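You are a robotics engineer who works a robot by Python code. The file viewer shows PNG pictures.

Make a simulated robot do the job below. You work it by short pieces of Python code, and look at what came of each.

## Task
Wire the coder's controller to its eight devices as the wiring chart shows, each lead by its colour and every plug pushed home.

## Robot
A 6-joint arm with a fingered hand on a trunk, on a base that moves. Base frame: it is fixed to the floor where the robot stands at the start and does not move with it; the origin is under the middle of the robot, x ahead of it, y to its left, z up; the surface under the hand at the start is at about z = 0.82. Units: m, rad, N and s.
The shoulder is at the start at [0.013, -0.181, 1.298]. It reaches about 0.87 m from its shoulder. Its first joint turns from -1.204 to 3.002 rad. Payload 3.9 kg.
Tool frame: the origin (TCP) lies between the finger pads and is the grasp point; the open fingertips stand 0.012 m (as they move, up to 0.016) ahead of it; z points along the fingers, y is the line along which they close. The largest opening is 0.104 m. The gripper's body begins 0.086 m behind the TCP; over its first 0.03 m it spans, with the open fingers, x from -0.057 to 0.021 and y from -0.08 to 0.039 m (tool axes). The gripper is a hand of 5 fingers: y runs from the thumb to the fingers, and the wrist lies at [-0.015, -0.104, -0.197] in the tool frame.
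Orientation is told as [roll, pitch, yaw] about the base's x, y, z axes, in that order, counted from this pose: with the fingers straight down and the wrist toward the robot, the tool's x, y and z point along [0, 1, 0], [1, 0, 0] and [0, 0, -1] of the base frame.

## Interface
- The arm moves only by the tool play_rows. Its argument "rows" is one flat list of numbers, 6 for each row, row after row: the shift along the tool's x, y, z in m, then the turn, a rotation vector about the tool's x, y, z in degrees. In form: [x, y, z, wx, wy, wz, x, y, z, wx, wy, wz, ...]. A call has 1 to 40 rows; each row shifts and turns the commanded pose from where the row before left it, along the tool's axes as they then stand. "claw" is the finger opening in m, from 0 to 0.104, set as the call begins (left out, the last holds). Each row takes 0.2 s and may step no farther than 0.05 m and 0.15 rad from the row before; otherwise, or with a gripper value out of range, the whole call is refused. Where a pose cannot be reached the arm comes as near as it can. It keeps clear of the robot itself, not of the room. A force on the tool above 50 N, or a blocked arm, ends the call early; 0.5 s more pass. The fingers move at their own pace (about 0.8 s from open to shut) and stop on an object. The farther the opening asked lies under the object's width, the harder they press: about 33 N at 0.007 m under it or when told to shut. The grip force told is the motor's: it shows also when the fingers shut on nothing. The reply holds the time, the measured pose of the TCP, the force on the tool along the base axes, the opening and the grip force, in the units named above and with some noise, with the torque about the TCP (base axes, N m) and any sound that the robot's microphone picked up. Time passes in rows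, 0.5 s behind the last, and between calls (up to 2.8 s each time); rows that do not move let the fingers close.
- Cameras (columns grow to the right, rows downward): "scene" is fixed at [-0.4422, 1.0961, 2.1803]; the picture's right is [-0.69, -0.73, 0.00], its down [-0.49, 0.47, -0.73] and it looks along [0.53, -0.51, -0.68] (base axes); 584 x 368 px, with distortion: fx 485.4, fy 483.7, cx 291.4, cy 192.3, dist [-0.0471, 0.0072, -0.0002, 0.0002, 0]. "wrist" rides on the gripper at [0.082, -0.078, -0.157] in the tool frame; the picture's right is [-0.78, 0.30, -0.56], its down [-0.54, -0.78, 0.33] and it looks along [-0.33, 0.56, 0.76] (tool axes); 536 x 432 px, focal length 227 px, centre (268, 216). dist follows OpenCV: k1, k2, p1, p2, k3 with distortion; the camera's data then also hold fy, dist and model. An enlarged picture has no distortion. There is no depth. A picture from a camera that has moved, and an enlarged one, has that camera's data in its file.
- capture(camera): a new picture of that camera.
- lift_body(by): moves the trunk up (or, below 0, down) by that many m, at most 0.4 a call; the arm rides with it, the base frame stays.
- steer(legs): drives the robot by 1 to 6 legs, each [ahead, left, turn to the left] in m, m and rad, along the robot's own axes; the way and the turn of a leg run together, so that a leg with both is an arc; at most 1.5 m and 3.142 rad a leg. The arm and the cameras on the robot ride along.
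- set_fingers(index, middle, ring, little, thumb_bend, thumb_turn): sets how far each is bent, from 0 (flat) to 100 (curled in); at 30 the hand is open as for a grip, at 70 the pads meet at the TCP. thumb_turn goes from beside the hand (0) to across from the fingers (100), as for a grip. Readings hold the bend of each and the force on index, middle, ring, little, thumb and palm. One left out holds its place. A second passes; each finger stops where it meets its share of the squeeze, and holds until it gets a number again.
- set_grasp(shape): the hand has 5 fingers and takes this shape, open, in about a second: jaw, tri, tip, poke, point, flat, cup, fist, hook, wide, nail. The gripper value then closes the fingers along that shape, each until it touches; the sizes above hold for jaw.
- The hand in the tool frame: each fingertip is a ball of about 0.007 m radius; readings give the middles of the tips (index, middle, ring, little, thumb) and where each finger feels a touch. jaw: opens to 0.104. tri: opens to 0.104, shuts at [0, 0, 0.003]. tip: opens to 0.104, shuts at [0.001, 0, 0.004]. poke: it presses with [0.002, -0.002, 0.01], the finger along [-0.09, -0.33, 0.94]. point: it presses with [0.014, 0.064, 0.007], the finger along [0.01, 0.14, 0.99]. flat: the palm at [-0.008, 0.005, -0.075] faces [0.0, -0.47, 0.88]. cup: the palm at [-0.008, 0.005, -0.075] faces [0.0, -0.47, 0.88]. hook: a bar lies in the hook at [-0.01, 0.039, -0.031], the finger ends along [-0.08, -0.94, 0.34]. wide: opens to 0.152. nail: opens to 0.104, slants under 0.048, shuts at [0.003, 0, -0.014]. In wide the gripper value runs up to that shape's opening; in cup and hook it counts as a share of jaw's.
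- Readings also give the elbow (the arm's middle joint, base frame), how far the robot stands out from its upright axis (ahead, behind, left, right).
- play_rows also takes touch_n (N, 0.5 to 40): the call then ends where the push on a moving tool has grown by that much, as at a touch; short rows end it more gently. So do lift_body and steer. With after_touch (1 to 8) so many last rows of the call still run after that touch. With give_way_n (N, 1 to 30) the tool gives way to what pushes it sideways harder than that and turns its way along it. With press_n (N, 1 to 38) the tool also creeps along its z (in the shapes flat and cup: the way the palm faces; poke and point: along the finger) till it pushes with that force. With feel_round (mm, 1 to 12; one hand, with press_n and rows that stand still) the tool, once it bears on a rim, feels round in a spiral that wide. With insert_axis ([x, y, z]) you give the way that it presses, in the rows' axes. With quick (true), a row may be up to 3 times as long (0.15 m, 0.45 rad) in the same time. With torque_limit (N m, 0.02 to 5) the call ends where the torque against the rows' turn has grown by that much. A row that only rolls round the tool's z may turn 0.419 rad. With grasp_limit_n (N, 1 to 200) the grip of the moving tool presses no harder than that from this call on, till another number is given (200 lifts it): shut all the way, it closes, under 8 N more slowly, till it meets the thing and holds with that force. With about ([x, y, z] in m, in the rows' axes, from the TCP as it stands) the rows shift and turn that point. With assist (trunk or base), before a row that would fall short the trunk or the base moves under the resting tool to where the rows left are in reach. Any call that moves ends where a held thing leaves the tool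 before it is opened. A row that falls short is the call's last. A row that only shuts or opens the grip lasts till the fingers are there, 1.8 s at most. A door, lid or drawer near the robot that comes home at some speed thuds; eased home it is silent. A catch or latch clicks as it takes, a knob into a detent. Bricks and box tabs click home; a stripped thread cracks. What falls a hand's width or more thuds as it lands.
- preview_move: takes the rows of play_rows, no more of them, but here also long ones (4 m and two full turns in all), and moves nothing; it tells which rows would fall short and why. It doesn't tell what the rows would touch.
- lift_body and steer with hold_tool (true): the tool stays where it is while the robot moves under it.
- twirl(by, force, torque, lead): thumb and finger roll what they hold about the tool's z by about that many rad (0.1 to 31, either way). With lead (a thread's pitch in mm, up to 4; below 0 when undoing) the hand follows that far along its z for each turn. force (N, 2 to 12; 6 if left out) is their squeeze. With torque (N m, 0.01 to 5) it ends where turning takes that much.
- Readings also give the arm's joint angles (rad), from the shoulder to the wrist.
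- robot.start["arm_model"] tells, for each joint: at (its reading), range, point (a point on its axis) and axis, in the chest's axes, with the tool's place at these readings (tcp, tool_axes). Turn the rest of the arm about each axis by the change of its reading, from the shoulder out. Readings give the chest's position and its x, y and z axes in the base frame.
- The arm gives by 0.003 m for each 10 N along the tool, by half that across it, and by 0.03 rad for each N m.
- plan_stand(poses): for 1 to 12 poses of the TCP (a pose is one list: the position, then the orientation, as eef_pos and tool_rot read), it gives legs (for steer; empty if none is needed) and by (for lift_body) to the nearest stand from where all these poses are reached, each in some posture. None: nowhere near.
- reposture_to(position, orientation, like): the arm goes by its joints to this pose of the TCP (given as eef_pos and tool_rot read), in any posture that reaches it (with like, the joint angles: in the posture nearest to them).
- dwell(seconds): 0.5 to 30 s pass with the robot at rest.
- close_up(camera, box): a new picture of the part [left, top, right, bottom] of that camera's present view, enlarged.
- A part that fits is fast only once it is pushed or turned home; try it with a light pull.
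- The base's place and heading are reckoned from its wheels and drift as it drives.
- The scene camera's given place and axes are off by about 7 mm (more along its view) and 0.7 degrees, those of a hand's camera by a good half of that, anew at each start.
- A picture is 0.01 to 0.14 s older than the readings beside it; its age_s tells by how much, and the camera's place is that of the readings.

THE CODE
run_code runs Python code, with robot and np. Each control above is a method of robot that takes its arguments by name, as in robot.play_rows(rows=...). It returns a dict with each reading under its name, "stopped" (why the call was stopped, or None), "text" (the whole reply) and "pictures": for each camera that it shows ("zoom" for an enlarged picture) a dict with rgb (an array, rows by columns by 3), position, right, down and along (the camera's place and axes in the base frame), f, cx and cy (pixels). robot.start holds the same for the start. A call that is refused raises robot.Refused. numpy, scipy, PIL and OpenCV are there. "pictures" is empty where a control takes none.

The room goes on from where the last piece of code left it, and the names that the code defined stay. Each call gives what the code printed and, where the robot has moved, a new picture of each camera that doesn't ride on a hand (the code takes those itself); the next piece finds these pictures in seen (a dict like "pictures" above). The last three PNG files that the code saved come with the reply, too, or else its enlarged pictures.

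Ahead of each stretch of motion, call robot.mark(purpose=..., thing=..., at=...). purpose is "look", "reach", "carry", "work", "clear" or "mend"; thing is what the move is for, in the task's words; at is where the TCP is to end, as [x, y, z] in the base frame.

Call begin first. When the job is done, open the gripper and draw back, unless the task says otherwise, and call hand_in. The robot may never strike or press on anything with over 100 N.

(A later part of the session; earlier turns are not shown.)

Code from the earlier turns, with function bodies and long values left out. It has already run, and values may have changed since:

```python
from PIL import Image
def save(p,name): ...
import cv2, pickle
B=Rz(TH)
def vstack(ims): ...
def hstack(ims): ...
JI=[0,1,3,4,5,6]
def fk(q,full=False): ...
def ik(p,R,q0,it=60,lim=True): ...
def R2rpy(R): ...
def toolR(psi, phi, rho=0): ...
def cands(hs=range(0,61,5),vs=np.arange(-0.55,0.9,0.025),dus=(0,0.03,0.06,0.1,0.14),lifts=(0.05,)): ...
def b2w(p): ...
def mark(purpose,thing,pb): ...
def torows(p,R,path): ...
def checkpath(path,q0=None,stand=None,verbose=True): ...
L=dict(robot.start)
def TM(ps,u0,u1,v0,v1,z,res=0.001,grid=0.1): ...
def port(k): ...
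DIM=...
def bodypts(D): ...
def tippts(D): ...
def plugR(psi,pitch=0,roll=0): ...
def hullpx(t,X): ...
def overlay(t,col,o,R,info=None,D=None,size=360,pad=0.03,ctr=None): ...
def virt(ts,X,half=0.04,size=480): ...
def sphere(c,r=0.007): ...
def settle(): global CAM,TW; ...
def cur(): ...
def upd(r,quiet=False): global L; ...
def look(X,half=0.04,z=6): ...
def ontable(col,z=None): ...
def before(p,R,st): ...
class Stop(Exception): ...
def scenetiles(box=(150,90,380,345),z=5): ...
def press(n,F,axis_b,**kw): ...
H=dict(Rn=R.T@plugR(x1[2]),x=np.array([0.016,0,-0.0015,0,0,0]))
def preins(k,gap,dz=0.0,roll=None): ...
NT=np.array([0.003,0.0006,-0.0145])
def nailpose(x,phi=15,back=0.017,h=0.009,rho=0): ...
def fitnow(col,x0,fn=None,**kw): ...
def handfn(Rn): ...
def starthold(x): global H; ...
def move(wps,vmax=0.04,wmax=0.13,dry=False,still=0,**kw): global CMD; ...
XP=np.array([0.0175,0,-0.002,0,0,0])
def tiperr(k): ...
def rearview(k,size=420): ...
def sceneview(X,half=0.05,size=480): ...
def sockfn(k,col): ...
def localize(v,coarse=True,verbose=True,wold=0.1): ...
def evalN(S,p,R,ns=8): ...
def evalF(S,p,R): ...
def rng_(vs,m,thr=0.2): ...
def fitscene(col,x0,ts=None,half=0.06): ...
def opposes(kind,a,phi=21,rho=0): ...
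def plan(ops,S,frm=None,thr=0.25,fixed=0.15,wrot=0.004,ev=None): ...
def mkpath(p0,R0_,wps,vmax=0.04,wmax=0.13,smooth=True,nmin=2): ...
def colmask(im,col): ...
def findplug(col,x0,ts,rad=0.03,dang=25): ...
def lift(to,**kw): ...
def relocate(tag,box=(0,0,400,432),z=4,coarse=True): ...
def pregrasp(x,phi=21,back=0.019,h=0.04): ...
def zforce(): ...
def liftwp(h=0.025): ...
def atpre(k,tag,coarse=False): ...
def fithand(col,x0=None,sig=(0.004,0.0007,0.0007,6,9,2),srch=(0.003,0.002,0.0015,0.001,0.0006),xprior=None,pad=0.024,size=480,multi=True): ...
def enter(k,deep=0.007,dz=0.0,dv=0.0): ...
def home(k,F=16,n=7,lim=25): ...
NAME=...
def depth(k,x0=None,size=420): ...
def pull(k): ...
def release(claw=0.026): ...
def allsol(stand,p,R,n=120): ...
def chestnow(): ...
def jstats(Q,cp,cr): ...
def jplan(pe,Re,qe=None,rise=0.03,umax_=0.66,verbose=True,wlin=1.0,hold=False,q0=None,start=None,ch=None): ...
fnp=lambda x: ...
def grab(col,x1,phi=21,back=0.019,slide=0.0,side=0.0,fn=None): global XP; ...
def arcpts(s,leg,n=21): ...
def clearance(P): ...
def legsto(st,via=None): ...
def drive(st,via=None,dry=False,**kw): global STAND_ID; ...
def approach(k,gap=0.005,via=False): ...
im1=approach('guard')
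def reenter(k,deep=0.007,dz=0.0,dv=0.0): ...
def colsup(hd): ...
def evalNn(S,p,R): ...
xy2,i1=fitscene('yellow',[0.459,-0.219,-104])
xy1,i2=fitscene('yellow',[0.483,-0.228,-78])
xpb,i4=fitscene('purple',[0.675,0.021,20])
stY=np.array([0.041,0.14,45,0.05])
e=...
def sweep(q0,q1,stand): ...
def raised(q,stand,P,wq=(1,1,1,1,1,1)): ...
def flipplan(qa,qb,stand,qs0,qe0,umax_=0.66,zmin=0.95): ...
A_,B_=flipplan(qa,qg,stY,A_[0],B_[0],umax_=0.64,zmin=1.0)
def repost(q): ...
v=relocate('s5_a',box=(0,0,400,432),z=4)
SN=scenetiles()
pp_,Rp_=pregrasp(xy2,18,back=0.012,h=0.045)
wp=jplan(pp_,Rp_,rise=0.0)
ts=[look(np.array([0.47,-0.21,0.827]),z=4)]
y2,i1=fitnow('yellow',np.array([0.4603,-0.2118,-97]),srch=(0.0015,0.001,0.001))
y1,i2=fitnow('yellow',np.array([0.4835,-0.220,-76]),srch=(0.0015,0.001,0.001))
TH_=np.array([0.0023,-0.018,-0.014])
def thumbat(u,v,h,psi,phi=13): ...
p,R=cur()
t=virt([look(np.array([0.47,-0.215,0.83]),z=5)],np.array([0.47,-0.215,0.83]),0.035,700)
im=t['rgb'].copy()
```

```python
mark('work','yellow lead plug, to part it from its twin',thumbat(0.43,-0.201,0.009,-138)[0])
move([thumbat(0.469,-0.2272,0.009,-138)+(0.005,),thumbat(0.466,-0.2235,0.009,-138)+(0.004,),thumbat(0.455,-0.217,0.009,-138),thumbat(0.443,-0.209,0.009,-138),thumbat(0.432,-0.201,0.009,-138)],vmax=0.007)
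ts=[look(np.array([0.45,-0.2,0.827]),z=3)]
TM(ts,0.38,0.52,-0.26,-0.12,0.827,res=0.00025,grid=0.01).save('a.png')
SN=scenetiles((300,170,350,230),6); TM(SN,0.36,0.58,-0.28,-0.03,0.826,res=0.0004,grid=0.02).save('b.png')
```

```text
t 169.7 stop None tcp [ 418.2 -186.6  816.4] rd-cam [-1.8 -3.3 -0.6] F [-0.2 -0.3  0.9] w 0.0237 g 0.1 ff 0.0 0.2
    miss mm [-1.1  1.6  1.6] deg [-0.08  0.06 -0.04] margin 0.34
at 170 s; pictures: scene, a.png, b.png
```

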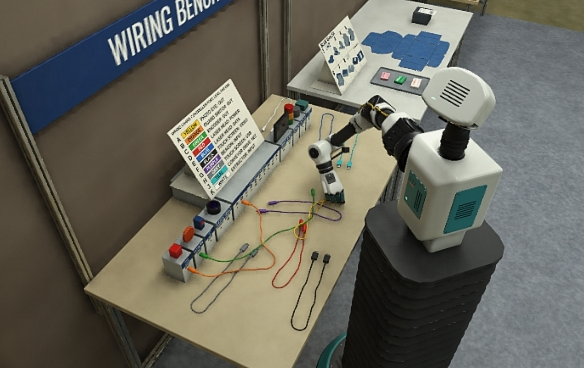

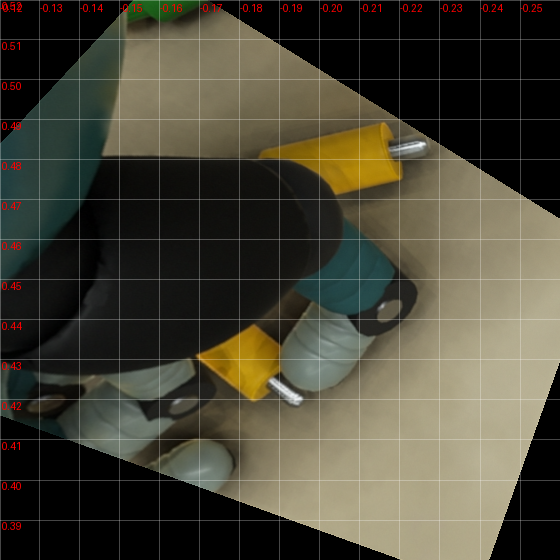

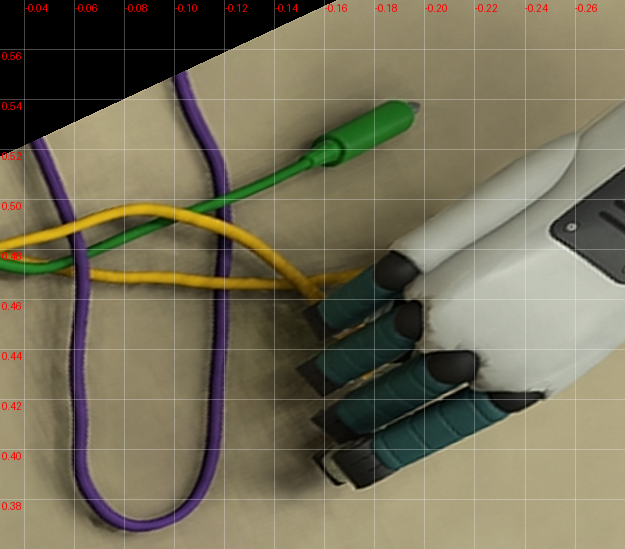

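```python
def quickfit(col,x0,rad=0.012,dang=24,z=4):
    ts=[look(ontable(col)(x0)[0],z=z)]; x=findplug(col,np.array(x0),ts,rad=rad,dang=dang); return x,ts
move([thumbat(0.418,-0.195,0.0085,-138),thumbat(0.4185,-0.1975,0.0085,-138)],vmax=0.006)
ts=[look(np.array([0.43,-0.19,0.827]),z=3)]
TM(ts,0.36,0.50,-0.25,-0.11,0.827,res=0.00025,grid=0.01).save('a.png')
```

```text
t 171.1 stop None tcp [ 404.5 -186.4  813.4] rd-cam [-0.5 -2.3 -0.9] F [-0.5 -0.8  0.7] w 0.0237 g 0.1 ff 0.0 0.1
    miss mm [-1.3 -1.7 -1. ] deg [-0.07  0.1  -0.07] margin 0.27
at 171 s; pictures: scene, a.png
```

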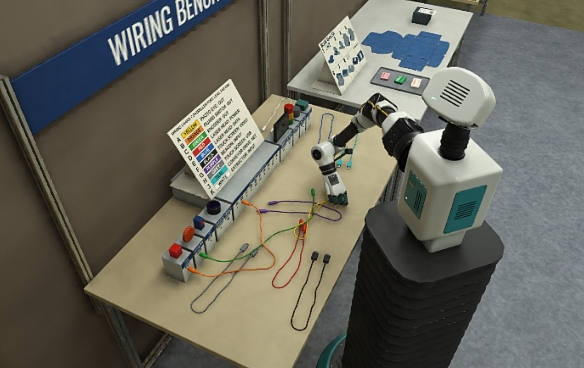

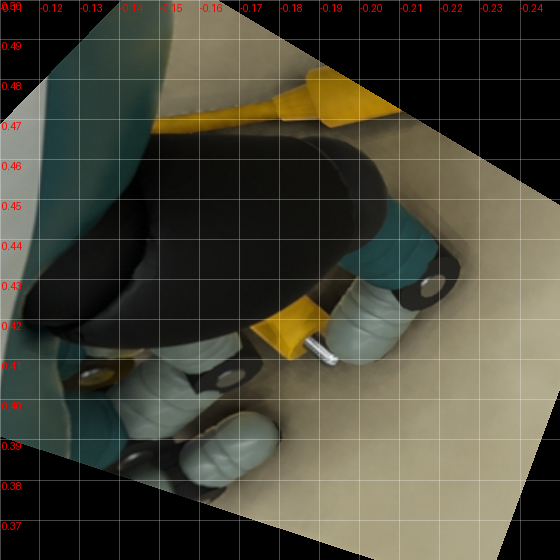

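```python
x0=np.array([0.4155,-0.1865,-131.]); mark('reach','yellow lead plug',nailpose(x0,18,0.018)[0])
pa,Ra=nailpose(np.r_[x0[:2],-136],14,-0.005,h=0.009); pb_,Rb=nailpose(np.r_[x0[:2],-134],17,0.018,h=0.009)
move([(pa,Ra),(pb_,Rb)],vmax=0.006)
x1,ts=quickfit('yellow',x0); x1,im=fitnow('yellow',x1,srch=(0.002,0.001,0.001))
hstack([im,TM(ts,0.37,0.49,-0.23,-0.11,0.827,res=0.00028,grid=0.01)]).save('a.png'); p,R=cur(); print(p+R@NT,nailpose(x1,17,0.018,h=0.0078)[0]-p)
```

```text
t 172.8 stop None tcp [ 428.4 -175.4  814.7] rd-cam [-1.4 -1.9 -0.9] F [-1.   0.2 -0.1] w 0.0237 g 0.0 ff 0.1 0.0
    miss mm [ 0.9 -0.5  0.4] deg [ 0.27 -0.17  0.25] margin 0.29
coarse yellow score 0.88 [ 417.5 -191.  -131. ]
fit [ 417.  -190.2] [-134.5] n 56 rms 0.40
[ 0.429 -0.174  0.829] [ 0.001 -0.003 -0.002]
at 173 s; pictures: scene, a.png
```

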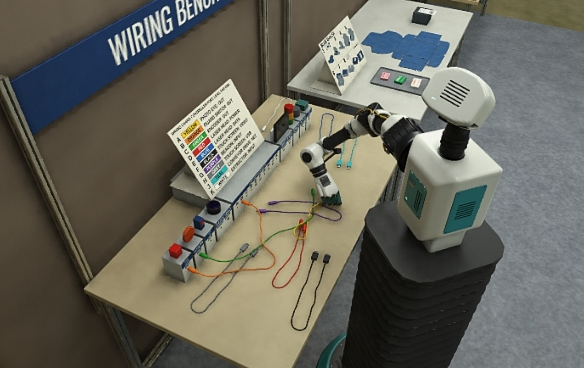

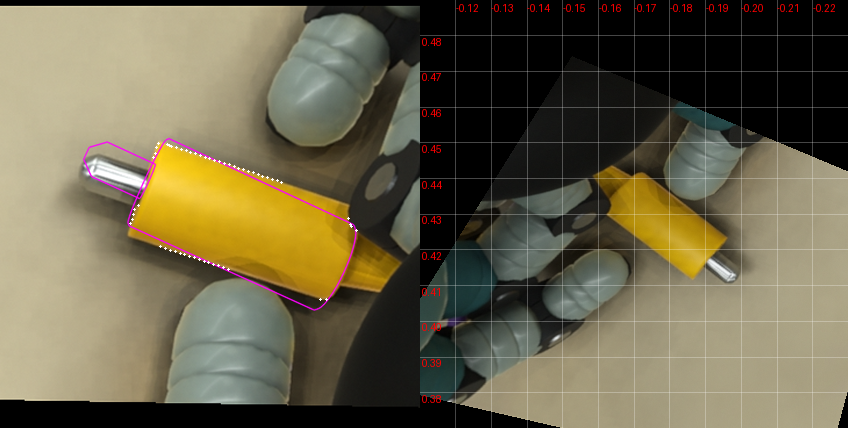

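```python
def shut(col,x1,fn=None):
    if max(L['finger forces'])<1.0 or max(L['finger forces'])>6: press(3,3,[0,0,-1])
    if max(L['finger forces'])<0.8: press(3,3,[0,0,-1])
    p,R=cur(); tz=[(p+R@np.array(L['fingertips'][k]))[2] for k in (0,4)]; print('   tips z',np.round(tz,4),L['finger forces'])
    x2,im0=fitnow(col,x1,srch=(0.004,0.002,0.001),fn=fn); im0.save('a.png')
    if np.mean(tz)>0.8305: raise Stop('tips too high')
    press(6,3,[0,0,-1],claw=0.0,grasp_limit_n=5)
    starthold(x2); global XP; XP=H['x'].copy(); XP[2]=-0.002; H['x'][2]=-0.002; im=fithand(col,xprior=XP,size=420)
    hstack([im0,im]).save('a.png')
    if not 0.004<L['gripper_width']<0.02: raise Stop('width')
def grab(col,x1,phi=21,back=0.019,slide=0.0,side=0.0,fn=None):
    pg,Rg=nailpose(x1,phi,back,h=0.0075); Rp=plugR(x1[2]); d=slide*Rp[:,0]+side*Rp[:,1]
    if slide or side: move([(pg+d+[0,0,0.016],Rg,0.012),(pg+d+[0,0,0.001],Rg,0.005),(pg+[0,0,0.0005],Rg,0.005)])
    else: move([(pg+[0,0,0.016],Rg,0.012),(pg,Rg,0.005)])
    shut(col,x1,fn)
x1=np.array([0.418,-0.191,-127.5]); move([nailpose(np.r_[x1[:2],-129],18,0.0185,h=0.0072)],vmax=0.004); shut('yellow',x1)
S=cands(hs=range(45,106,5),vs=np.arange(-0.2,0.6,0.025),dus=(0,0.03,0.06),lifts=(0.05,))
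sts=plan([opposes('ins','A',phi=19,rho=-15),opposes('pick',xpb)],S,ev=evalF,thr=0.28)
```

```text
t 174.0 stop None tcp [ 428.8 -177.4  812.6] rd-cam [-1.2 -2.9 -0.1] F [-0.1  0.8  2.7] w 0.0237 g 0.1 ff 1.6 1.0
    ['touch: [[-0.0012, 0.0147, -0.008], -, -, -, [-0.0022, -0.0223, -0.0083]]']
    miss mm [-0.3  0.9  0.1] deg [ 0.04 -0.1  -0.23] margin 0.51
   tips z [0.826 0.828] [1.6, 0.1, 0.0, 0.0, 1.0, 0.0]
fit [ 418.6 -191.8] [-126.6] n 93 rms 0.10
t 175.7 stop None tcp [ 429.1 -177.4  812.5] rd-cam [-1.1 -3.  -0.1] F [1.5 0.4 4.3] w 0.0091 g 4.8 ff 5.2 6.9
    ['mean force: [-0.12, 0.02, 2.87]', 'touch: [[0.0029, 0.0069, -0.0127], -, -, -, [0.0015, -0.0088, -0.0133]]']
start [18.7  0.1 -0.2]
in hand: ahead,left,up mm [19.2 -0.3 -0.9] yaw,pitch,roll [-0.6 -7.3 -0.1] n 61 rms 0.16 score 36
  stand [ 0.036  0.125 80.     0.05 ] margin 0.29
  stand [ 0.006 -0.    80.     0.05 ] margin 0.29
at 176 s; pictures: scene, a.png
```

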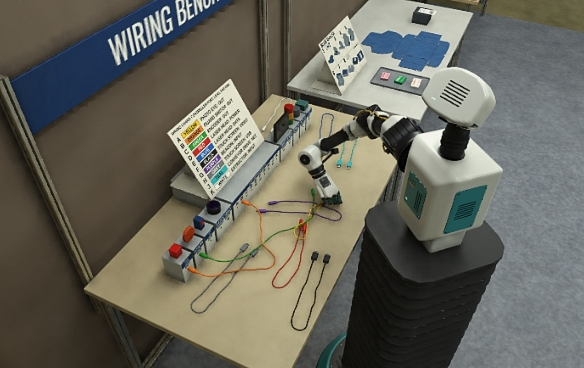

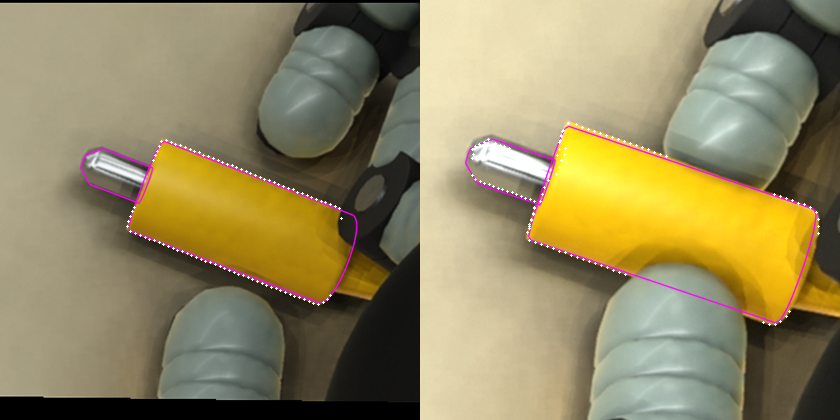

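```python
def carryarm(pm,Rm,rise=0.015,h=0.025,vmax=0.025,lim=12,qe=None,dry=False):
    lw=liftwp(h); cp,cr=chestnow(); q0,_=ik(cr.T@(lw[0]-cp),cr.T@lw[1],L['joint angles'])
    wp=jplan(pm,Rm,qe=qe,rise=rise,hold=True,q0=q0,start=lw[:2])
    return move([lw]+wp,vmax=vmax,wmax=0.125,claw=0.0,grasp_limit_n=lim,dry=dry)
stA=sts[0]; H['x'][4]=0; fn,_=handfn(H['Rn']); o,Rp=fn(H['x']); p,R=cur(); H['o']=R.T@(o-p); H['R']=R.T@Rp; H['roll']=-15
mark('carry','yellow lead plug to controller port A',preins('A',0)[0])
pi_,Ri=preins('A',0.085,0.03,roll=-10); pm,Rm=before(pi_+[0,0.025,0],Ri,stA); print(pm)
carryarm(pm,Rm)
drive(stA)
atpre('A','s6_a',coarse=True).save('a.png')
SN=scenetiles(); TM(SN,0.27,0.8,-0.5,0.45,0.826).save('b.png')
```

```text
[ 0.506 -0.206  0.887]
jplan qe [-0.64  1.3   1.51 -2.21  1.7  -0.01] min sv 0.044 flips 0 elbow 1.23 col 0.34 max tilt 21
[[0.429, -0.177, 0.837], [0.442, -0.182, 0.853], [0.455, -0.187, 0.867], [0.467, -0.192, 0.877], [0.481, -0.197, 0.883], [0.493, -0.201, 0.886], [0.506, -0.206, 0.887]]
t 180.4 stop None tcp [ 505.2 -203.9  884.5] rd-cam [-0.7 -5.   0.3] F [ 0.1 -0.5  0.4] w 0.0076 g 5.0 ff 5.4 5.9
    ['touch: [[0.0046, 0.0066, -0.0125], -, -, -, [0.003, -0.0083, -0.0148]]']
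    miss mm [-1.1  2.  -2.2] deg [0.04 0.19 0.11] margin 0.27
   drive clearance 0.028 tcp u 0.505..0.620 end [0.62  0.101 0.884]
t 182.6 stop None tcp [621.4 112.4 885.7] rd-cam [ 1.2 -2.8 -1. ] F [-0.1 -0.4  0.6] w 0.0076 g 5.3 ff 5.7 5.6
    ['touch: [[0.003, 0.0061, -0.0132], -, -, -, [0.0034, -0.0081, -0.0153]]']
   stand [ 0.036  0.129 80.983  0.05 ]
in hand: ahead,left,up mm [19.6 -0.3 -1.4] yaw,pitch,roll [ 0.3  6.7 -0.9] n 51 rms 0.06 score 51
coarse score 6.5 of 9: yaw -0.8 du 0 dv -6
located; shift mm [-0.4 -0.6] yaw 0.13 stand [ 0.034  0.13  80.313  0.05 ] resid dv,dz {'power': (0.5, -0.3), 'data': (0.2, -0.1), 'A': (-0.1, 0.1), 'C': (-0.3, 0.2), 'D': (-0.2, 0.3), 'E': (0.0, 0.4), 'F': (0.1, 0.5)}
tip - socket mm [-87.2  32.5  31.7] yaw,pitch,roll [  2.7   6.3 -11. ]
at 183 s; pictures: scene, a.png, b.png
```

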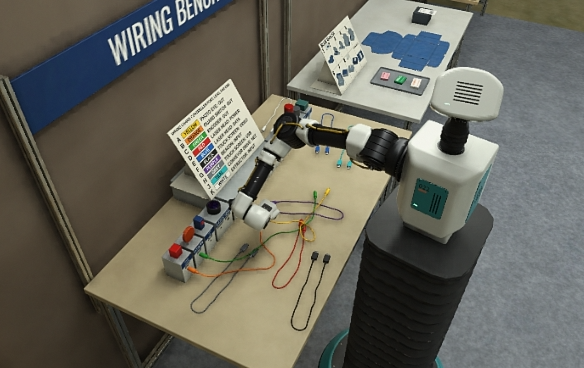

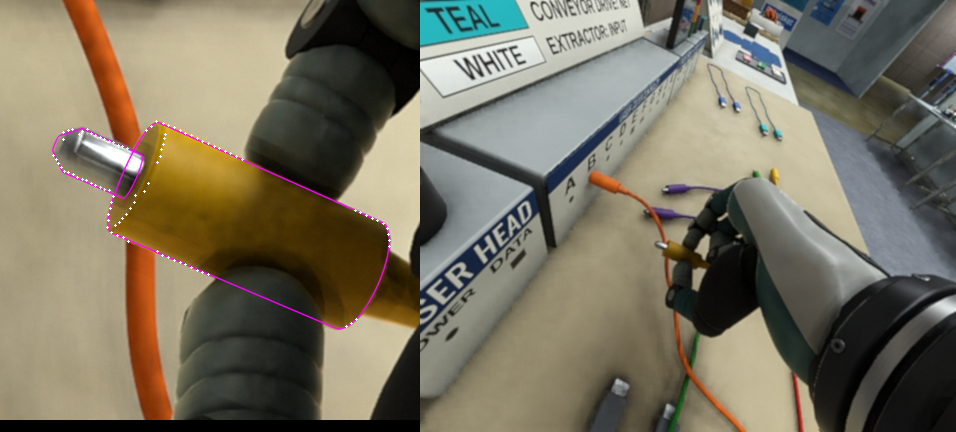

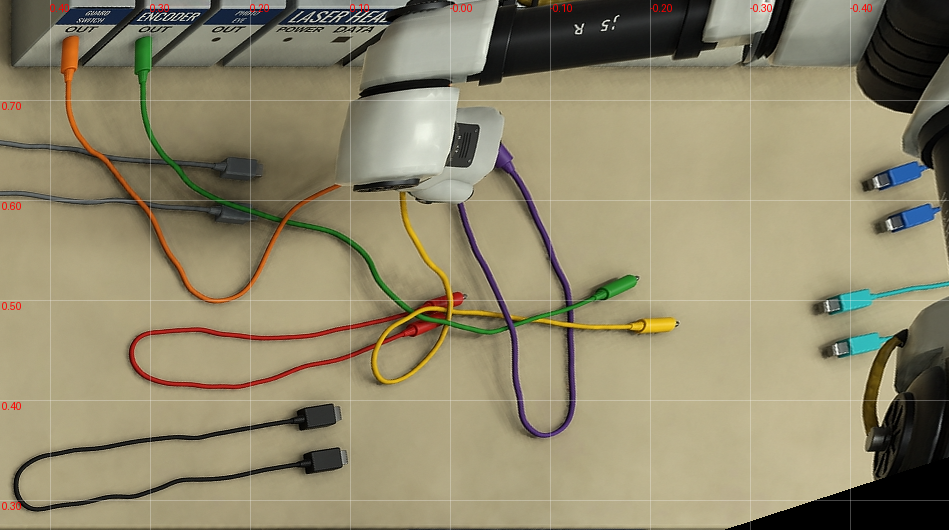

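```python
def armclear(path,q0=None):
    cp,cr=chestnow(); q=np.array(L['joint angles'] if q0 is None else q0,float); worst=(9,None)
    OB=[([0.735,-0.63,0.82],[0.83,0.44,0.922]),([0.76,-0.415,0.92],[0.79,-0.295,1.015]),([0.755,-0.48,0.92],[0.80,-0.43,1.02]),([0.755,-0.62,0.92],[0.81,-0.5,0.97]),([0.75,0.14,0.92],[0.81,0.43,0.985]),([0.83,-0.30,0.82],[1.05,0.12,1.25])]
    for p,R in path:
        q,e=ik(cr.T@(p-cp),cr.T@R,q); _,_,ax,pt=fk(q,True); pt=pt@cr.T+cp; ax=ax@cr.T; fe=pt[3]+ax[3]*((pt[4]-pt[3])@ax[3])
        items=[('fore',pt[3]+(fe-pt[3])*t,0.05) for t in np.linspace(-0.4,1,6)]+[('elbow',pt[2],0.07),('wrist',pt[4],0.055),('wrist',pt[5],0.045),('cam',p+R@[0.082,-0.078,-0.165],0.025)]
        for nm,X,r in items:
            d=min(np.linalg.norm(np.maximum(np.maximum(np.array(lo)-X,X-hi),0)) for lo,hi in OB)-r
            if d<worst[0]: worst=(d,nm,X.round(3))
    print('   arm clearance %.3f'%worst[0],worst[1:]); return worst[0]
def approach(k,gap=0.005,via=False):
    pi_,Ri=preins(k,gap); mark('work','%s lead plug into %s'%(H['col'],NAME[k]),preins(k,-DIM[H['col']]['Lt'])[0])
    p,R=cur(); pe=preins(k,-DIM[H['col']]['Lt']-0.008); wp=([(pi_+[-0.055,0,0.006],Ri,0.025)] if via else [])+[(pi_+[-0.032,0,0],Ri,0.02),(pi_,Ri,0.01)]
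    path=mkpath(p,R,wp+[pe]); mg,we,ez,q=checkpath(path,verbose=False); pv=robot.preview_move(rows=torows(p,R,path))
    if 'every row is in reach' not in pv['text']: print(pv['text']); raise Stop('reach')
    print('   end q',q[JI].round(2))
    if armclear(path)<0.005: raise Stop('arm')
    move(wp)
    im=fithand(H['col'],xprior=XP,size=400); tiperr(k); return im
def insert(k,F=22,lim=20,dz=0.0007):
    e=enter(k,dz=dz); ims=[rearview(k,360)]
    if e[0]<0.002 and np.hypot(e[1],e[2]-dz)>0.001: e=reenter(k,dz=dz); ims.append(rearview(k,360))
    ok=False
    if e[0]>0.002: ok,e=home(k,F,7,lim=lim); ims.append(rearview(k,360))
    print('SNAP' if ok else 'NO SNAP'); return ok,ims
XP[3:5]=[2,6]
im1=approach('A'); im1.save('a.png'); e=tiperr('A')
if np.hypot(e[1],e[2])<0.005 and H['info']['rms']<0.25:
    ok,ims=insert('A'); hstack([im1]+ims).save('a.png')
```

```text
end q [-0.27  1.12  0.93 -2.5   1.68 -0.57]
   arm clearance 0.001 ('cam', array([0.75 , 0.191, 1.011]))
Traceback (most recent call last):
  File "code105", line 27, in <module>
    im1=approach('A'); im1.save('a.png'); e=tiperr('A')
  File "code105", line 17, in approach
    if armclear(path)<0.005: raise Stop('arm')
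                             ^^^^^^^^^^^^^^^^^
Stop: arm
at 183 s; pictures: scene
```

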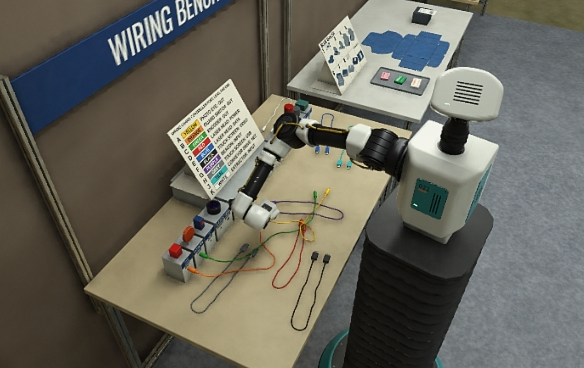

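```python
OB=[([0.735,-0.63,0.82],[0.83,0.44,0.922]),([0.76,-0.415,0.92],[0.79,-0.295,1.015]),([0.755,-0.48,0.92],[0.80,-0.43,1.02]),([0.755,-0.55,0.92],[0.81,-0.5,0.975]),([0.755,-0.62,0.92],[0.81,-0.57,0.955]),([0.75,0.14,0.92],[0.81,0.2,0.953]),([0.75,0.25,0.92],[0.81,0.43,0.983]),([0.83,-0.30,0.82],[1.05,0.12,1.25])]
def armclear(path,q0=None,ch=None):
    cp,cr=chestnow() if ch is None else ch; q=np.array(L['joint angles'] if q0 is None else q0,float); worst=(9,None)
    for p,R in path:
        q,e=ik(cr.T@(p-cp),cr.T@R,q); _,_,ax,pt=fk(q,True); pt=pt@cr.T+cp; ax=ax@cr.T; fe=pt[3]+ax[3]*((pt[4]-pt[3])@ax[3])
        items=[('fore',pt[3]+(fe-pt[3])*t,0.05) for t in np.linspace(-0.4,1,6)]+[('elbow',pt[2],0.07),('wrist',pt[4],0.055),('wrist',pt[5],0.045),('cam',p+R@[0.082,-0.078,-0.165],0.025)]
        for nm,X,r in items:
            d=min(np.linalg.norm(np.maximum(np.maximum(np.array(lo)-X,X-hi),0)) for lo,hi in OB)-r
            if d<worst[0]: worst=(d,nm,X.round(3))
    print('   arm clearance %.3f'%worst[0],worst[1:]); return worst[0]
im1=approach('A'); im1.save('a.png'); e=tiperr('A')
if np.hypot(e[1],e[2])<0.005 and H['info']['rms']<0.25:
    ok,ims=insert('A'); hstack([im1]+ims).save('a.png')
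```

```text
end q [-0.27  1.12  0.93 -2.5   1.68 -0.57]
   arm clearance 0.029 ('wrist', array([0.682, 0.182, 0.982]))
t 185.8 stop None tcp [700.6  74.7 857.8] rd-cam [ 0.5 -2.9 -1.2] F [-0.4  0.4 -0.2] w 0.0076 g 5.4 ff 5.7 5.7
    ['touch: [[0.0032, 0.0054, -0.0127], -, -, -, [0.0029, -0.008, -0.0147]]']
    miss mm [0.5 0.7 0.4] deg [-0.    0.11 -0.01] margin 0.29
in hand: ahead,left,up mm [19.3 -0.2 -1.8] yaw,pitch,roll [ 0.7  8.6 -0.9] n 59 rms 0.09 score 58
tip - socket mm [-4.7  1.1  0.9] yaw,pitch,roll [  0.9   1.6 -14.9]
tip - socket mm [-4.7  1.1  0.9] yaw,pitch,roll [  0.9   1.6 -14.9]
tip - socket mm [-4.7  1.1  0.9] yaw,pitch,roll [  0.9   1.6 -14.9]
t 190.4 stop stopped in row 7: the force on the tool changed by as much as was asked; the commanded pose now lies on the row's line, as far along as the tool got tcp [706.5  73.5 855.4] rd-cam [ 2.8 -2.1  0.4] F [-1.3 -1.8 -1. ] w 0.0076 g 9.7 ff 8.9 7.8
    ['touch: [[0.0041, 0.0052, -0.0147], -, -, -, [0.0023, -0.0083, -0.0153]]', "stopped in row 7: the force on the tool changed by as much as was asked; the commanded pose now lies on the row's line, as far along as the tool got"]
    miss mm [-5.8 -0.1 -2.2] deg [ 0.13 -0.17 -0.09] margin 0.30
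tip - socket mm [ 1.1 -0.2 -1.4] yaw,pitch,roll [  0.8   1.8 -14.8]
tip - socket mm [ 1.1 -0.2 -1.4] yaw,pitch,roll [  0.8   1.8 -14.8]
t 192.5 stop stopped in row 7: the force on the tool changed by as much as was asked; the commanded pose now lies on the row's line, as far along as the tool got tcp [709.6  73.7 859.2] rd-cam [ 0.7 -2.6  0.8] F [-3.6 -0.3 -0.2] w 0.0076 g 12.1 ff 10.1 9.5
    ['touch: [[0.0042, 0.0056, -0.0141], -, -, -, [0.0023, -0.0073, -0.0147]]', "stopped in row 7: the force on the tool changed by as much as was asked; the commanded pose now lies on the row's line, as far along as the tool got"]
    miss mm [-2.7  0.   1.6] deg [-0.02  0.1   0.01] margin 0.31
tip - socket mm [4.3 0.  2.3] yaw,pitch,roll [  0.8   1.7 -14.8]
t 194.4 stop None tcp [721.7  73.6 858.2] rd-cam [ 0.1 -1.8  0.9] F [-9.5  1.1  1. ] w 0.0068 g 20.3 ff 17.1 18.0
    ['mean force: [-12.14, -6.08, 0.0]', 'touch: [[0.0024, 0.0061, -0.0129], -, -, -, [0.0018, -0.0082, -0.0137]]']
tip - socket mm [16.4 -0.1  1.3] yaw,pitch,roll [  0.7   1.7 -15. ]
NO SNAP
at 195 s; pictures: scene, a.png
```

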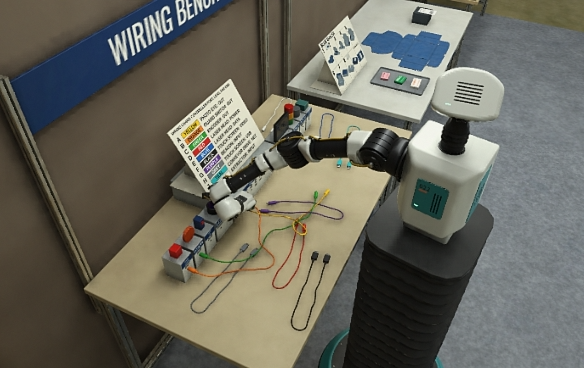

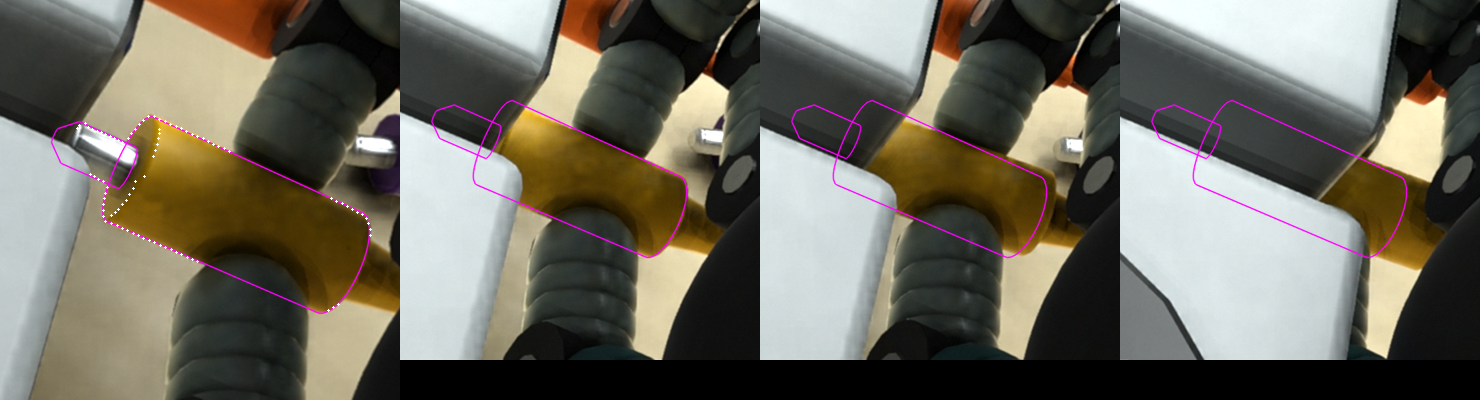

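```python
settle(); fn=sockfn('A','yellow'); t=virt([look(port('A')-[0.025,0,0],z=5)],port('A')-[0.025,0,0],0.035,600); t['rgb']=np.clip(t['rgb']*1.5,0,255).astype(np.uint8)
hstack([overlay(t,'yellow',*fn([d,0,0]),size=520,pad=0.033,ctr=port('A')-[0.025,0,0]) for d in (0.0045,0.0095)]+[Image.fromarray(sceneview(port('A')-[0.02,0,0],0.06,520)['rgb'])]).save('a.png'); print(L['fingertips'],L['ft_torque'])
```

```text
[[0.0043, 0.0095, -0.0138], [-0.0086, -0.0023, -0.0591], [-0.0251, -0.005, -0.0658], [-0.037, -0.0056, -0.0714], [0.0014, -0.0124, -0.0159]] [0.05, -0.11, 0.04]
at 195 s; pictures: a.png
```

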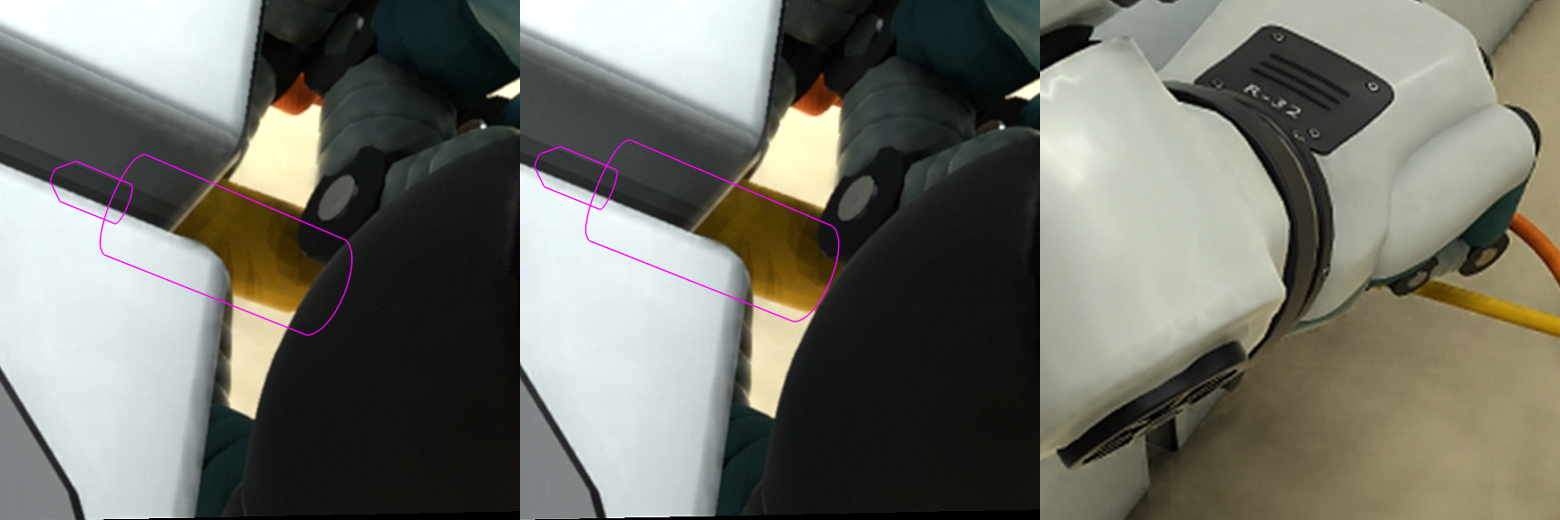

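```python
p,R=cur(); move([(p+[-0.001,0.0005,-0.001],R)],vmax=0.002,still=2,claw=0.0,grasp_limit_n=33); tiperr('A')
if L['finger forces'][0]>24:
    ok,e=home('A',21,6,lim=33); print(ok,L['ft_torque'],L['finger forces'])
rearview('A').save('a.png')
```

```text
t 195.7 stop None tcp [720.5  75.  857.7] rd-cam [ 1.8 -2.   1.1] F [-5.6  0.2 -0.1] w 0.0061 g 33.6 ff 29.1 29.8
    ['mean force: [-5.83, -0.98, 0.27]', 'touch: [[0.003, 0.0047, -0.0121], -, -, -, [0.0019, -0.008, -0.0145]]']
    miss mm [-0.4  0.8  0.1] deg [ 0.07 -0.01  0.12] margin 0.32
tip - socket mm [15.2  1.4  0.8] yaw,pitch,roll [  0.9   1.7 -14.9]
t 197.1 stop None tcp [723.5  75.3 858.5] rd-cam [ 1.2 -2.6 -1.1] F [-19.    1.9   2.2] w 0.0058 g 32.6 ff 31.8 31.9
    ['mean force: [-14.51, -4.83, 1.07]', 'touch: [[0.0035, 0.0059, -0.0116], -, -, -, [0.0002, -0.0068, -0.0152]]']
tip - socket mm [18.2  1.6  1.5] yaw,pitch,roll [  0.6   1.6 -14.9]
False [0.09, -0.3, 0.01] [31.8, 0.0, 0.0, 0.0, 31.9, 0.1]
at 197 s; pictures: scene, a.png
```

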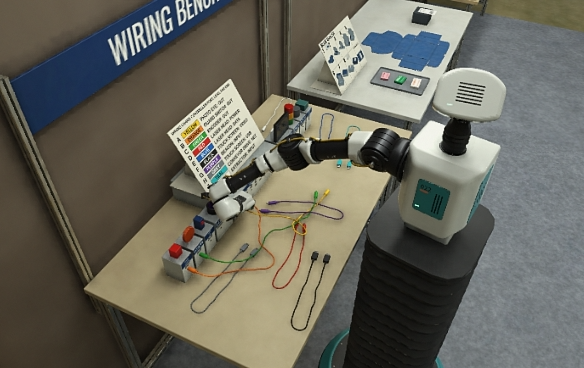

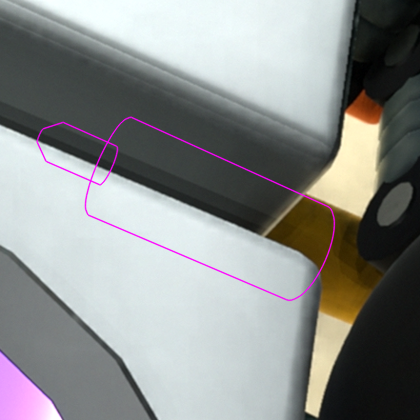

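```python
def swing(k,dpitch=0,dyaw=0,du=0):
    p,R=cur(); c=port(k)+[0.002,0,0]; Rr=plugR(dyaw,dpitch); return move([(c+Rr@(p-c)+[du,0,0],Rr@R)],vmax=0.002,wmax=0.04,still=2)
swing('A',7,0,-0.004); tiperr('A'); print(L['ft_torque'],B.T@np.array(L['mean force']))
def sockview(k,col,ds=(0.0045,0.0095)):
    fn=sockfn(k,col); t=virt([look(port(k)-[0.025,0,0],z=5)],port(k)-[0.025,0,0],0.035,600); t['rgb']=np.clip(t['rgb']*1.5,0,255).astype(np.uint8)
    return hstack([overlay(t,col,*fn([d,0,0]),size=480,pad=0.03,ctr=port(k)-[0.025,0,0]) for d in ds])
sockview('A','yellow').save('a.png')
```

```text
t 198.6 stop None tcp [724.5  75.5 856.7] rd-cam [ 2.4 -2.5  1.6] F [-10.1   1.2   1.7] w 0.0054 g 33.2 ff 31.9 34.4
    ['mean force: [-9.72, -2.48, 3.29]', 'touch: [[0.0027, 0.0063, -0.0136], -, -, -, [0.001, -0.007, -0.0141]]']
    miss mm [ 3.4  0.2 -0.2] deg [0.07 0.01 0.19] margin 0.30
tip - socket mm [17.3  1.9  3.3] yaw,pitch,roll [  0.8   8.6 -14.9]
[-0.03, -0.05, -0.04] [-9.91   1.553  3.29 ]
at 199 s; pictures: scene, a.png
```

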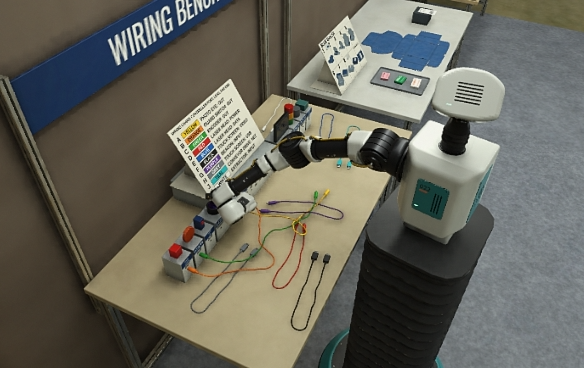

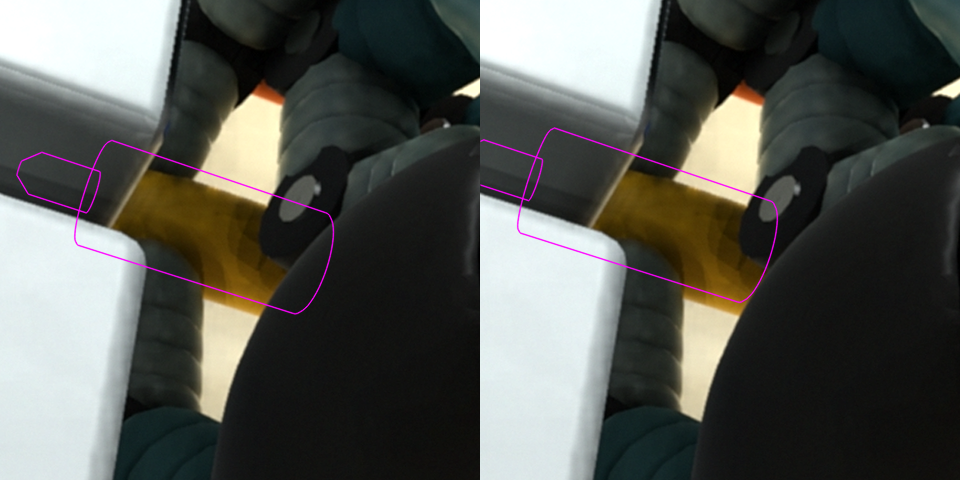

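```python
import inspect
names=['cur','standnow','upd','settle','mark','move','jplan','carryarm','liftwp','before','drive','lift','press','toolR','plugR','nailpose','nailins','pregrasp','thumbat','opposes','cands','plan','pickstand','beststand','evalst','evalst2','evalF','allsol','armclear','snap','relocate','localize','wt','look','virt','TM','FM','scenetiles','sceneview','fitscene','findplug','quickfit','fitnow','grab','shut','starthold','fithand','toolfor','preins','atpre','approach','tiperr','enter','reenter','home','insert','swing','rearview','depth','sockview','pull','release','seat','hstack','vstack','port','flipplan','repost','grasppose']
print(H)
print(cur())
```

```text
cur ()
standnow ()
upd (r, quiet=False)
settle ()
mark (purpose, thing, pb)
move (wps, vmax=0.04, wmax=0.13, dry=False, still=0, **kw)
jplan (pe, Re, qe=None, rise=0.03, umax_=0.66, verbose=True, wlin=1.0, hold=False, q0=None, start=None, ch=None)
carryarm (pm, Rm, rise=0.015, h=0.025, vmax=0.025, lim=12, qe=None, dry=False)
liftwp (h=0.025)
before (p, R, st)
drive (st, via=None, dry=False, **kw)
lift (to, **kw)
press (n, F, axis_b, **kw)
toolR (psi, phi, rho=0)
plugR (psi, pitch=0, roll=0)
nailpose (x, phi=15, back=0.017, h=0.009, rho=0)
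nailins (k, gap=0, phi=15, rho=0, dz=0)
pregrasp (x, phi=21, back=0.019, h=0.04)
thumbat (u, v, h, psi, phi=13)
opposes (kind, a, phi=21, rho=0)
cands (hs=range(0, 61, 5), vs=array([-0.55 , -0.525, -0.5  , -0.475, -0.45 , -0.425, -0.4  , -0.375, -0.35 , -0.325, -0.3  , -0.275, -0.25 , -0.225, -0.2  , -0.175, -0.15 , -0.125, -0.1  , -0.075,
       -0.05 , -0.025,  0.   ,  0.025,  0.05 ,  0.075,  0.1  ,  0.125,  0.15 ,  0.175,  0.2  ,  0.225,  0.25 ,  0.275,  0.3  ,  0.325,  0.35 ,  0.375,  0.4  ,  0.425,
        0.45 ,  0.475,  0.5  ,  0.525,  0.55 ,  0.575,  0.6  ,  0.625,  0.65 ,  0.675,  0.7  ,  0.725,  0.75 ,  0.775,  0.8  ,  0.825,  0.85 ,  0.875,  0.9  ]), dus=(0, 0.03, 0.06, 0.1, 0.14), lifts=(0.05,))
plan (ops, S, frm=None, thr=0.25, fixed=0.15, wrot=0.004, ev=None)
pickstand (poses, S=None, thr=0.25, top=4, frm=None, wrot=0.006)
beststand (poses, S, top=5)
evalst (ST, p, R, seed=None, parts=False)
evalst2 (ST, p, R)
evalF (S, p, R)
allsol (stand, p, R, n=120)
armclear (path, q0=None, ch=None)
snap (tag, z=3, box=(0, 0, 400, 432))
relocate (tag, box=(0, 0, 400, 432), z=4, coarse=True)
localize (v, coarse=True, verbose=True, wold=0.1)
wt (v, key='tiles')
look (X, half=0.04, z=6)
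virt (ts, X, half=0.04, size=480)
TM (ps, u0, u1, v0, v1, z, res=0.001, grid=0.1)
FM (ps, v0, v1, z0=0.8, z1=0.95, res=0.0005, grid=0.05, u=None)
scenetiles (box=(150, 90, 380, 345), z=5)
sceneview (X, half=0.05, size=480)
fitscene (col, x0, ts=None, half=0.06)
findplug (col, x0, ts, rad=0.03, dang=25)
quickfit (col, x0, rad=0.012, dang=24, z=4)
fitnow (col, x0, fn=None, **kw)
grab (col, x1, phi=21, back=0.019, slide=0.0, side=0.0, fn=None)
shut (col, x1, fn=None)
starthold (x)
fithand (col, x0=None, sig=(0.004, 0.0007, 0.0007, 6, 9, 2), srch=(0.003, 0.002, 0.0015, 0.001, 0.0006), xprior=None, pad=0.024, size=480, multi=True)
toolfor (o, Rp)
preins (k, gap, dz=0.0, roll=None)
atpre (k, tag, coarse=False)
approach (k, gap=0.005, via=False)
tiperr (k)
enter (k, deep=0.007, dz=0.0, dv=0.0)
reenter (k, deep=0.007, dz=0.0, dv=0.0)
insert (k, F=22, lim=20, dz=0.0007)
swing (k, dpitch=0, dyaw=0, du=0)
rearview (k, size=420)
depth (k, x0=None, size=420)
sockview (k, col, ds=(0.0045, 0.0095))
pull (k)
release (claw=0.026)
seat (k, col, size=420, x0=None)
hstack (ims)
vstack (ims)
port (k)
flipplan (qa, qb, stand, qs0, qe0, umax_=0.66, zmin=0.95)
repost (q)
grasppose (x, phi=24, rev=False, back=0.017, dz=0.0)
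{'Rn': array([[ 0.95 , -0.045,  0.308],
       [-0.047, -0.999, -0.001],
       [ 0.307, -0.014, -0.952]]), 'mid': array([ 0.004,  0.   , -0.014]), 'x': array([ 0.019, -0.   , -0.002,  0.711,  8.586, -0.854]), 'o': array([ 0.022, -0.001, -0.01 ]), 'R': array([[ 0.985, -0.059,  0.162],
       [-0.059, -0.998, -0.007],
       [ 0.162, -0.003, -0.987]]), 'col': 'yellow', 'info': {'n': 59, 'rms': 0.08532398201762725, 'E': array([[395.366, 267.7  ],
       [395.226, 273.142],
       [366.481, 335.854],
       [362.287, 339.254],
       [357.62 , 341.938],
       [238.297, 297.285],
       [233.361, 295.145],
       [228.459, 292.926],
       [223.491, 290.861],
       [218.47 , 288.919],
       [213.718, 286.35 ],
       [208.785, 284.202],
       [203.854, 282.05 ],
       [198.867, 280.03 ],
       [193.899, 277.964],
       [188.943, 275.871],
       [184.033, 273.67 ],
       [179.153, 271.399],
       [174.243, 269.198],
       [169.33 , 267.004],
       [164.634, 264.303],
       [159.436, 262.776],
       [154.326, 260.886],
       [151.778, 256.001],
       [152.065, 250.571],
       [152.049, 245.21 ],
       [153.013, 239.923],
       [154.27 , 234.694],
       [155.636, 229.487],
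       [175.073, 185.183],
       [177.968, 180.627],
       [181.405, 176.455],
       [184.737, 172.228],
       [188.733, 168.644],
       [192.863, 164.722],
       [198.966, 165.065],
       [203.631, 167.805],
       [208.785, 169.464],
       [213.609, 171.855],
       [218.552, 173.981],
       [223.532, 176.024],
       [228.19 , 178.78 ],
       [233.116, 180.945],
       [237.893, 183.437],
       [242.962, 185.285],
       [247.774, 187.7  ],
       [252.637, 190.003],
       [257.38 , 192.57 ],
       [262.574, 194.143],
       [267.4  , 196.527],
       [360.018, 239.794],
       [364.908, 242.038],
       [369.75 , 244.387],
       [374.548, 246.833],
       [379.086, 249.853],
       [384.034, 251.968],
       [388.499, 254.177],
       [391.896, 257.53 ],
       [394.133, 262.394],
       [151.73 , 223.976],
       [148.034, 221.821],
       [144.337, 219.665],
       [140.64 , 217.51 ],
       [128.481, 175.63 ],
       [130.412, 173.122],
       [135.622, 171.086],
       [138.69 , 174.642],
       [142.572, 176.37 ],
       [146.455, 178.099],
       [150.337, 179.828],
       [154.219, 181.557],
       [158.101, 183.286],
       [161.983, 185.015],
       [165.866, 186.743],
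       [169.544, 188.929],
       [159.798, 255.224],
       [162.854, 252.727],
       [166.111, 249.495],
       [169.061, 245.386],
       [173.028, 241.065],
       [175.66 , 235.622],
       [179.195, 230.147],
       [181.739, 223.947],
       [189.188, 219.748],
       [197.4  , 201.439],
       [199.701, 195.767],
       [201.192, 190.257],
       [201.848, 185.009],
       [203.02 , 180.724],
       [203.332, 176.865]]), 'cpl': array([ 0.282, -1.347]), 'mean': -0.014482150790655344}, 't': {'position': array([0.754, 0.19 , 1.012]), 'right': array([-0.891, -0.181,  0.416]), 'down': array([-0.39 ,  0.774, -0.498]), 'along': array([-0.232, -0.607, -0.761]), 'f': np.float64(1386.9684986373584), 'cx': 239.5, 'cy': 239.5, 'rgb': array([[[0, 0, 0],
        [0, 0, 0],
        [0, 0, 0],
        ...,
        [0, 0, 0],
        [0, 0, 0],
        [0, 0, 0]],

       [[0, 0, 0],
        [0, 0, 0],
        [0, 0, 0],
        ...,
        [0, 0, 0],
        [0, 0, 0],
        [0, 0, 0]],

       [[0, 0, 0],
        [0, 0, 0],
        [0, 0, 0],
        ...,
        [0, 0, 0],
        [0, 0, 0],
        [0, 0, 0]],

       ...,

       [[0, 0, 0],
        [0, 0, 0],
        [0, 0, 0],
        ...,
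        [0, 0, 0],
        [0, 0, 0],
        [0, 0, 0]],

       [[0, 0, 0],
        [0, 0, 0],
        [0, 0, 0],
        ...,
        [0, 0, 0],
        [0, 0, 0],
        [0, 0, 0]],

       [[0, 0, 0],
        [0, 0, 0],
        [0, 0, 0],
        ...,
        [0, 0, 0],
        [0, 0, 0],
        [0, 0, 0]]], shape=(480, 480, 3), dtype=uint8)}, 'roll': -15}
(array([0.724, 0.076, 0.857]), array([[ 0.948, -0.082,  0.306],
       [-0.002, -0.968, -0.251],
       [ 0.317,  0.238, -0.918]]))
at 199 s; pictures: none, as the robot has not moved
```

```python
ims=[]
k='A'
t=virt([look(port(k)-[0.02,0,0],z=5)],port(k)-[0.02,0,0],0.04,700); t['rgb']=np.clip(t['rgb']*1.5,0,255).astype(np.uint8)
ims.append(Image.fromarray(t['rgb']))
fn=sockfn(k,'yellow')
ims.append(overlay(t,'yellow',*fn([0.0045,0,0]),size=700,pad=0.04,ctr=port(k)-[0.02,0,0]))
hstack(ims).save('a.png')
print(L['finger forces'],L['gripper_width'],B.T@np.array(L['force']))
p,R=cur(); print([(p+R@np.array(f)).round(4) for f in L['fingertips']]); print(port('A'))
```

```text
[31.9, 0.0, 0.0, 0.0, 34.4, 0.0] 0.0054 [-10.058   1.159   1.7  ]
[array([0.722, 0.071, 0.873]), array([0.698, 0.093, 0.908]), array([0.681, 0.097, 0.908]), array([0.668, 0.099, 0.909]), array([0.72 , 0.091, 0.869])]
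[0.735 0.077 0.871]
at 199 s; pictures: a.png
```

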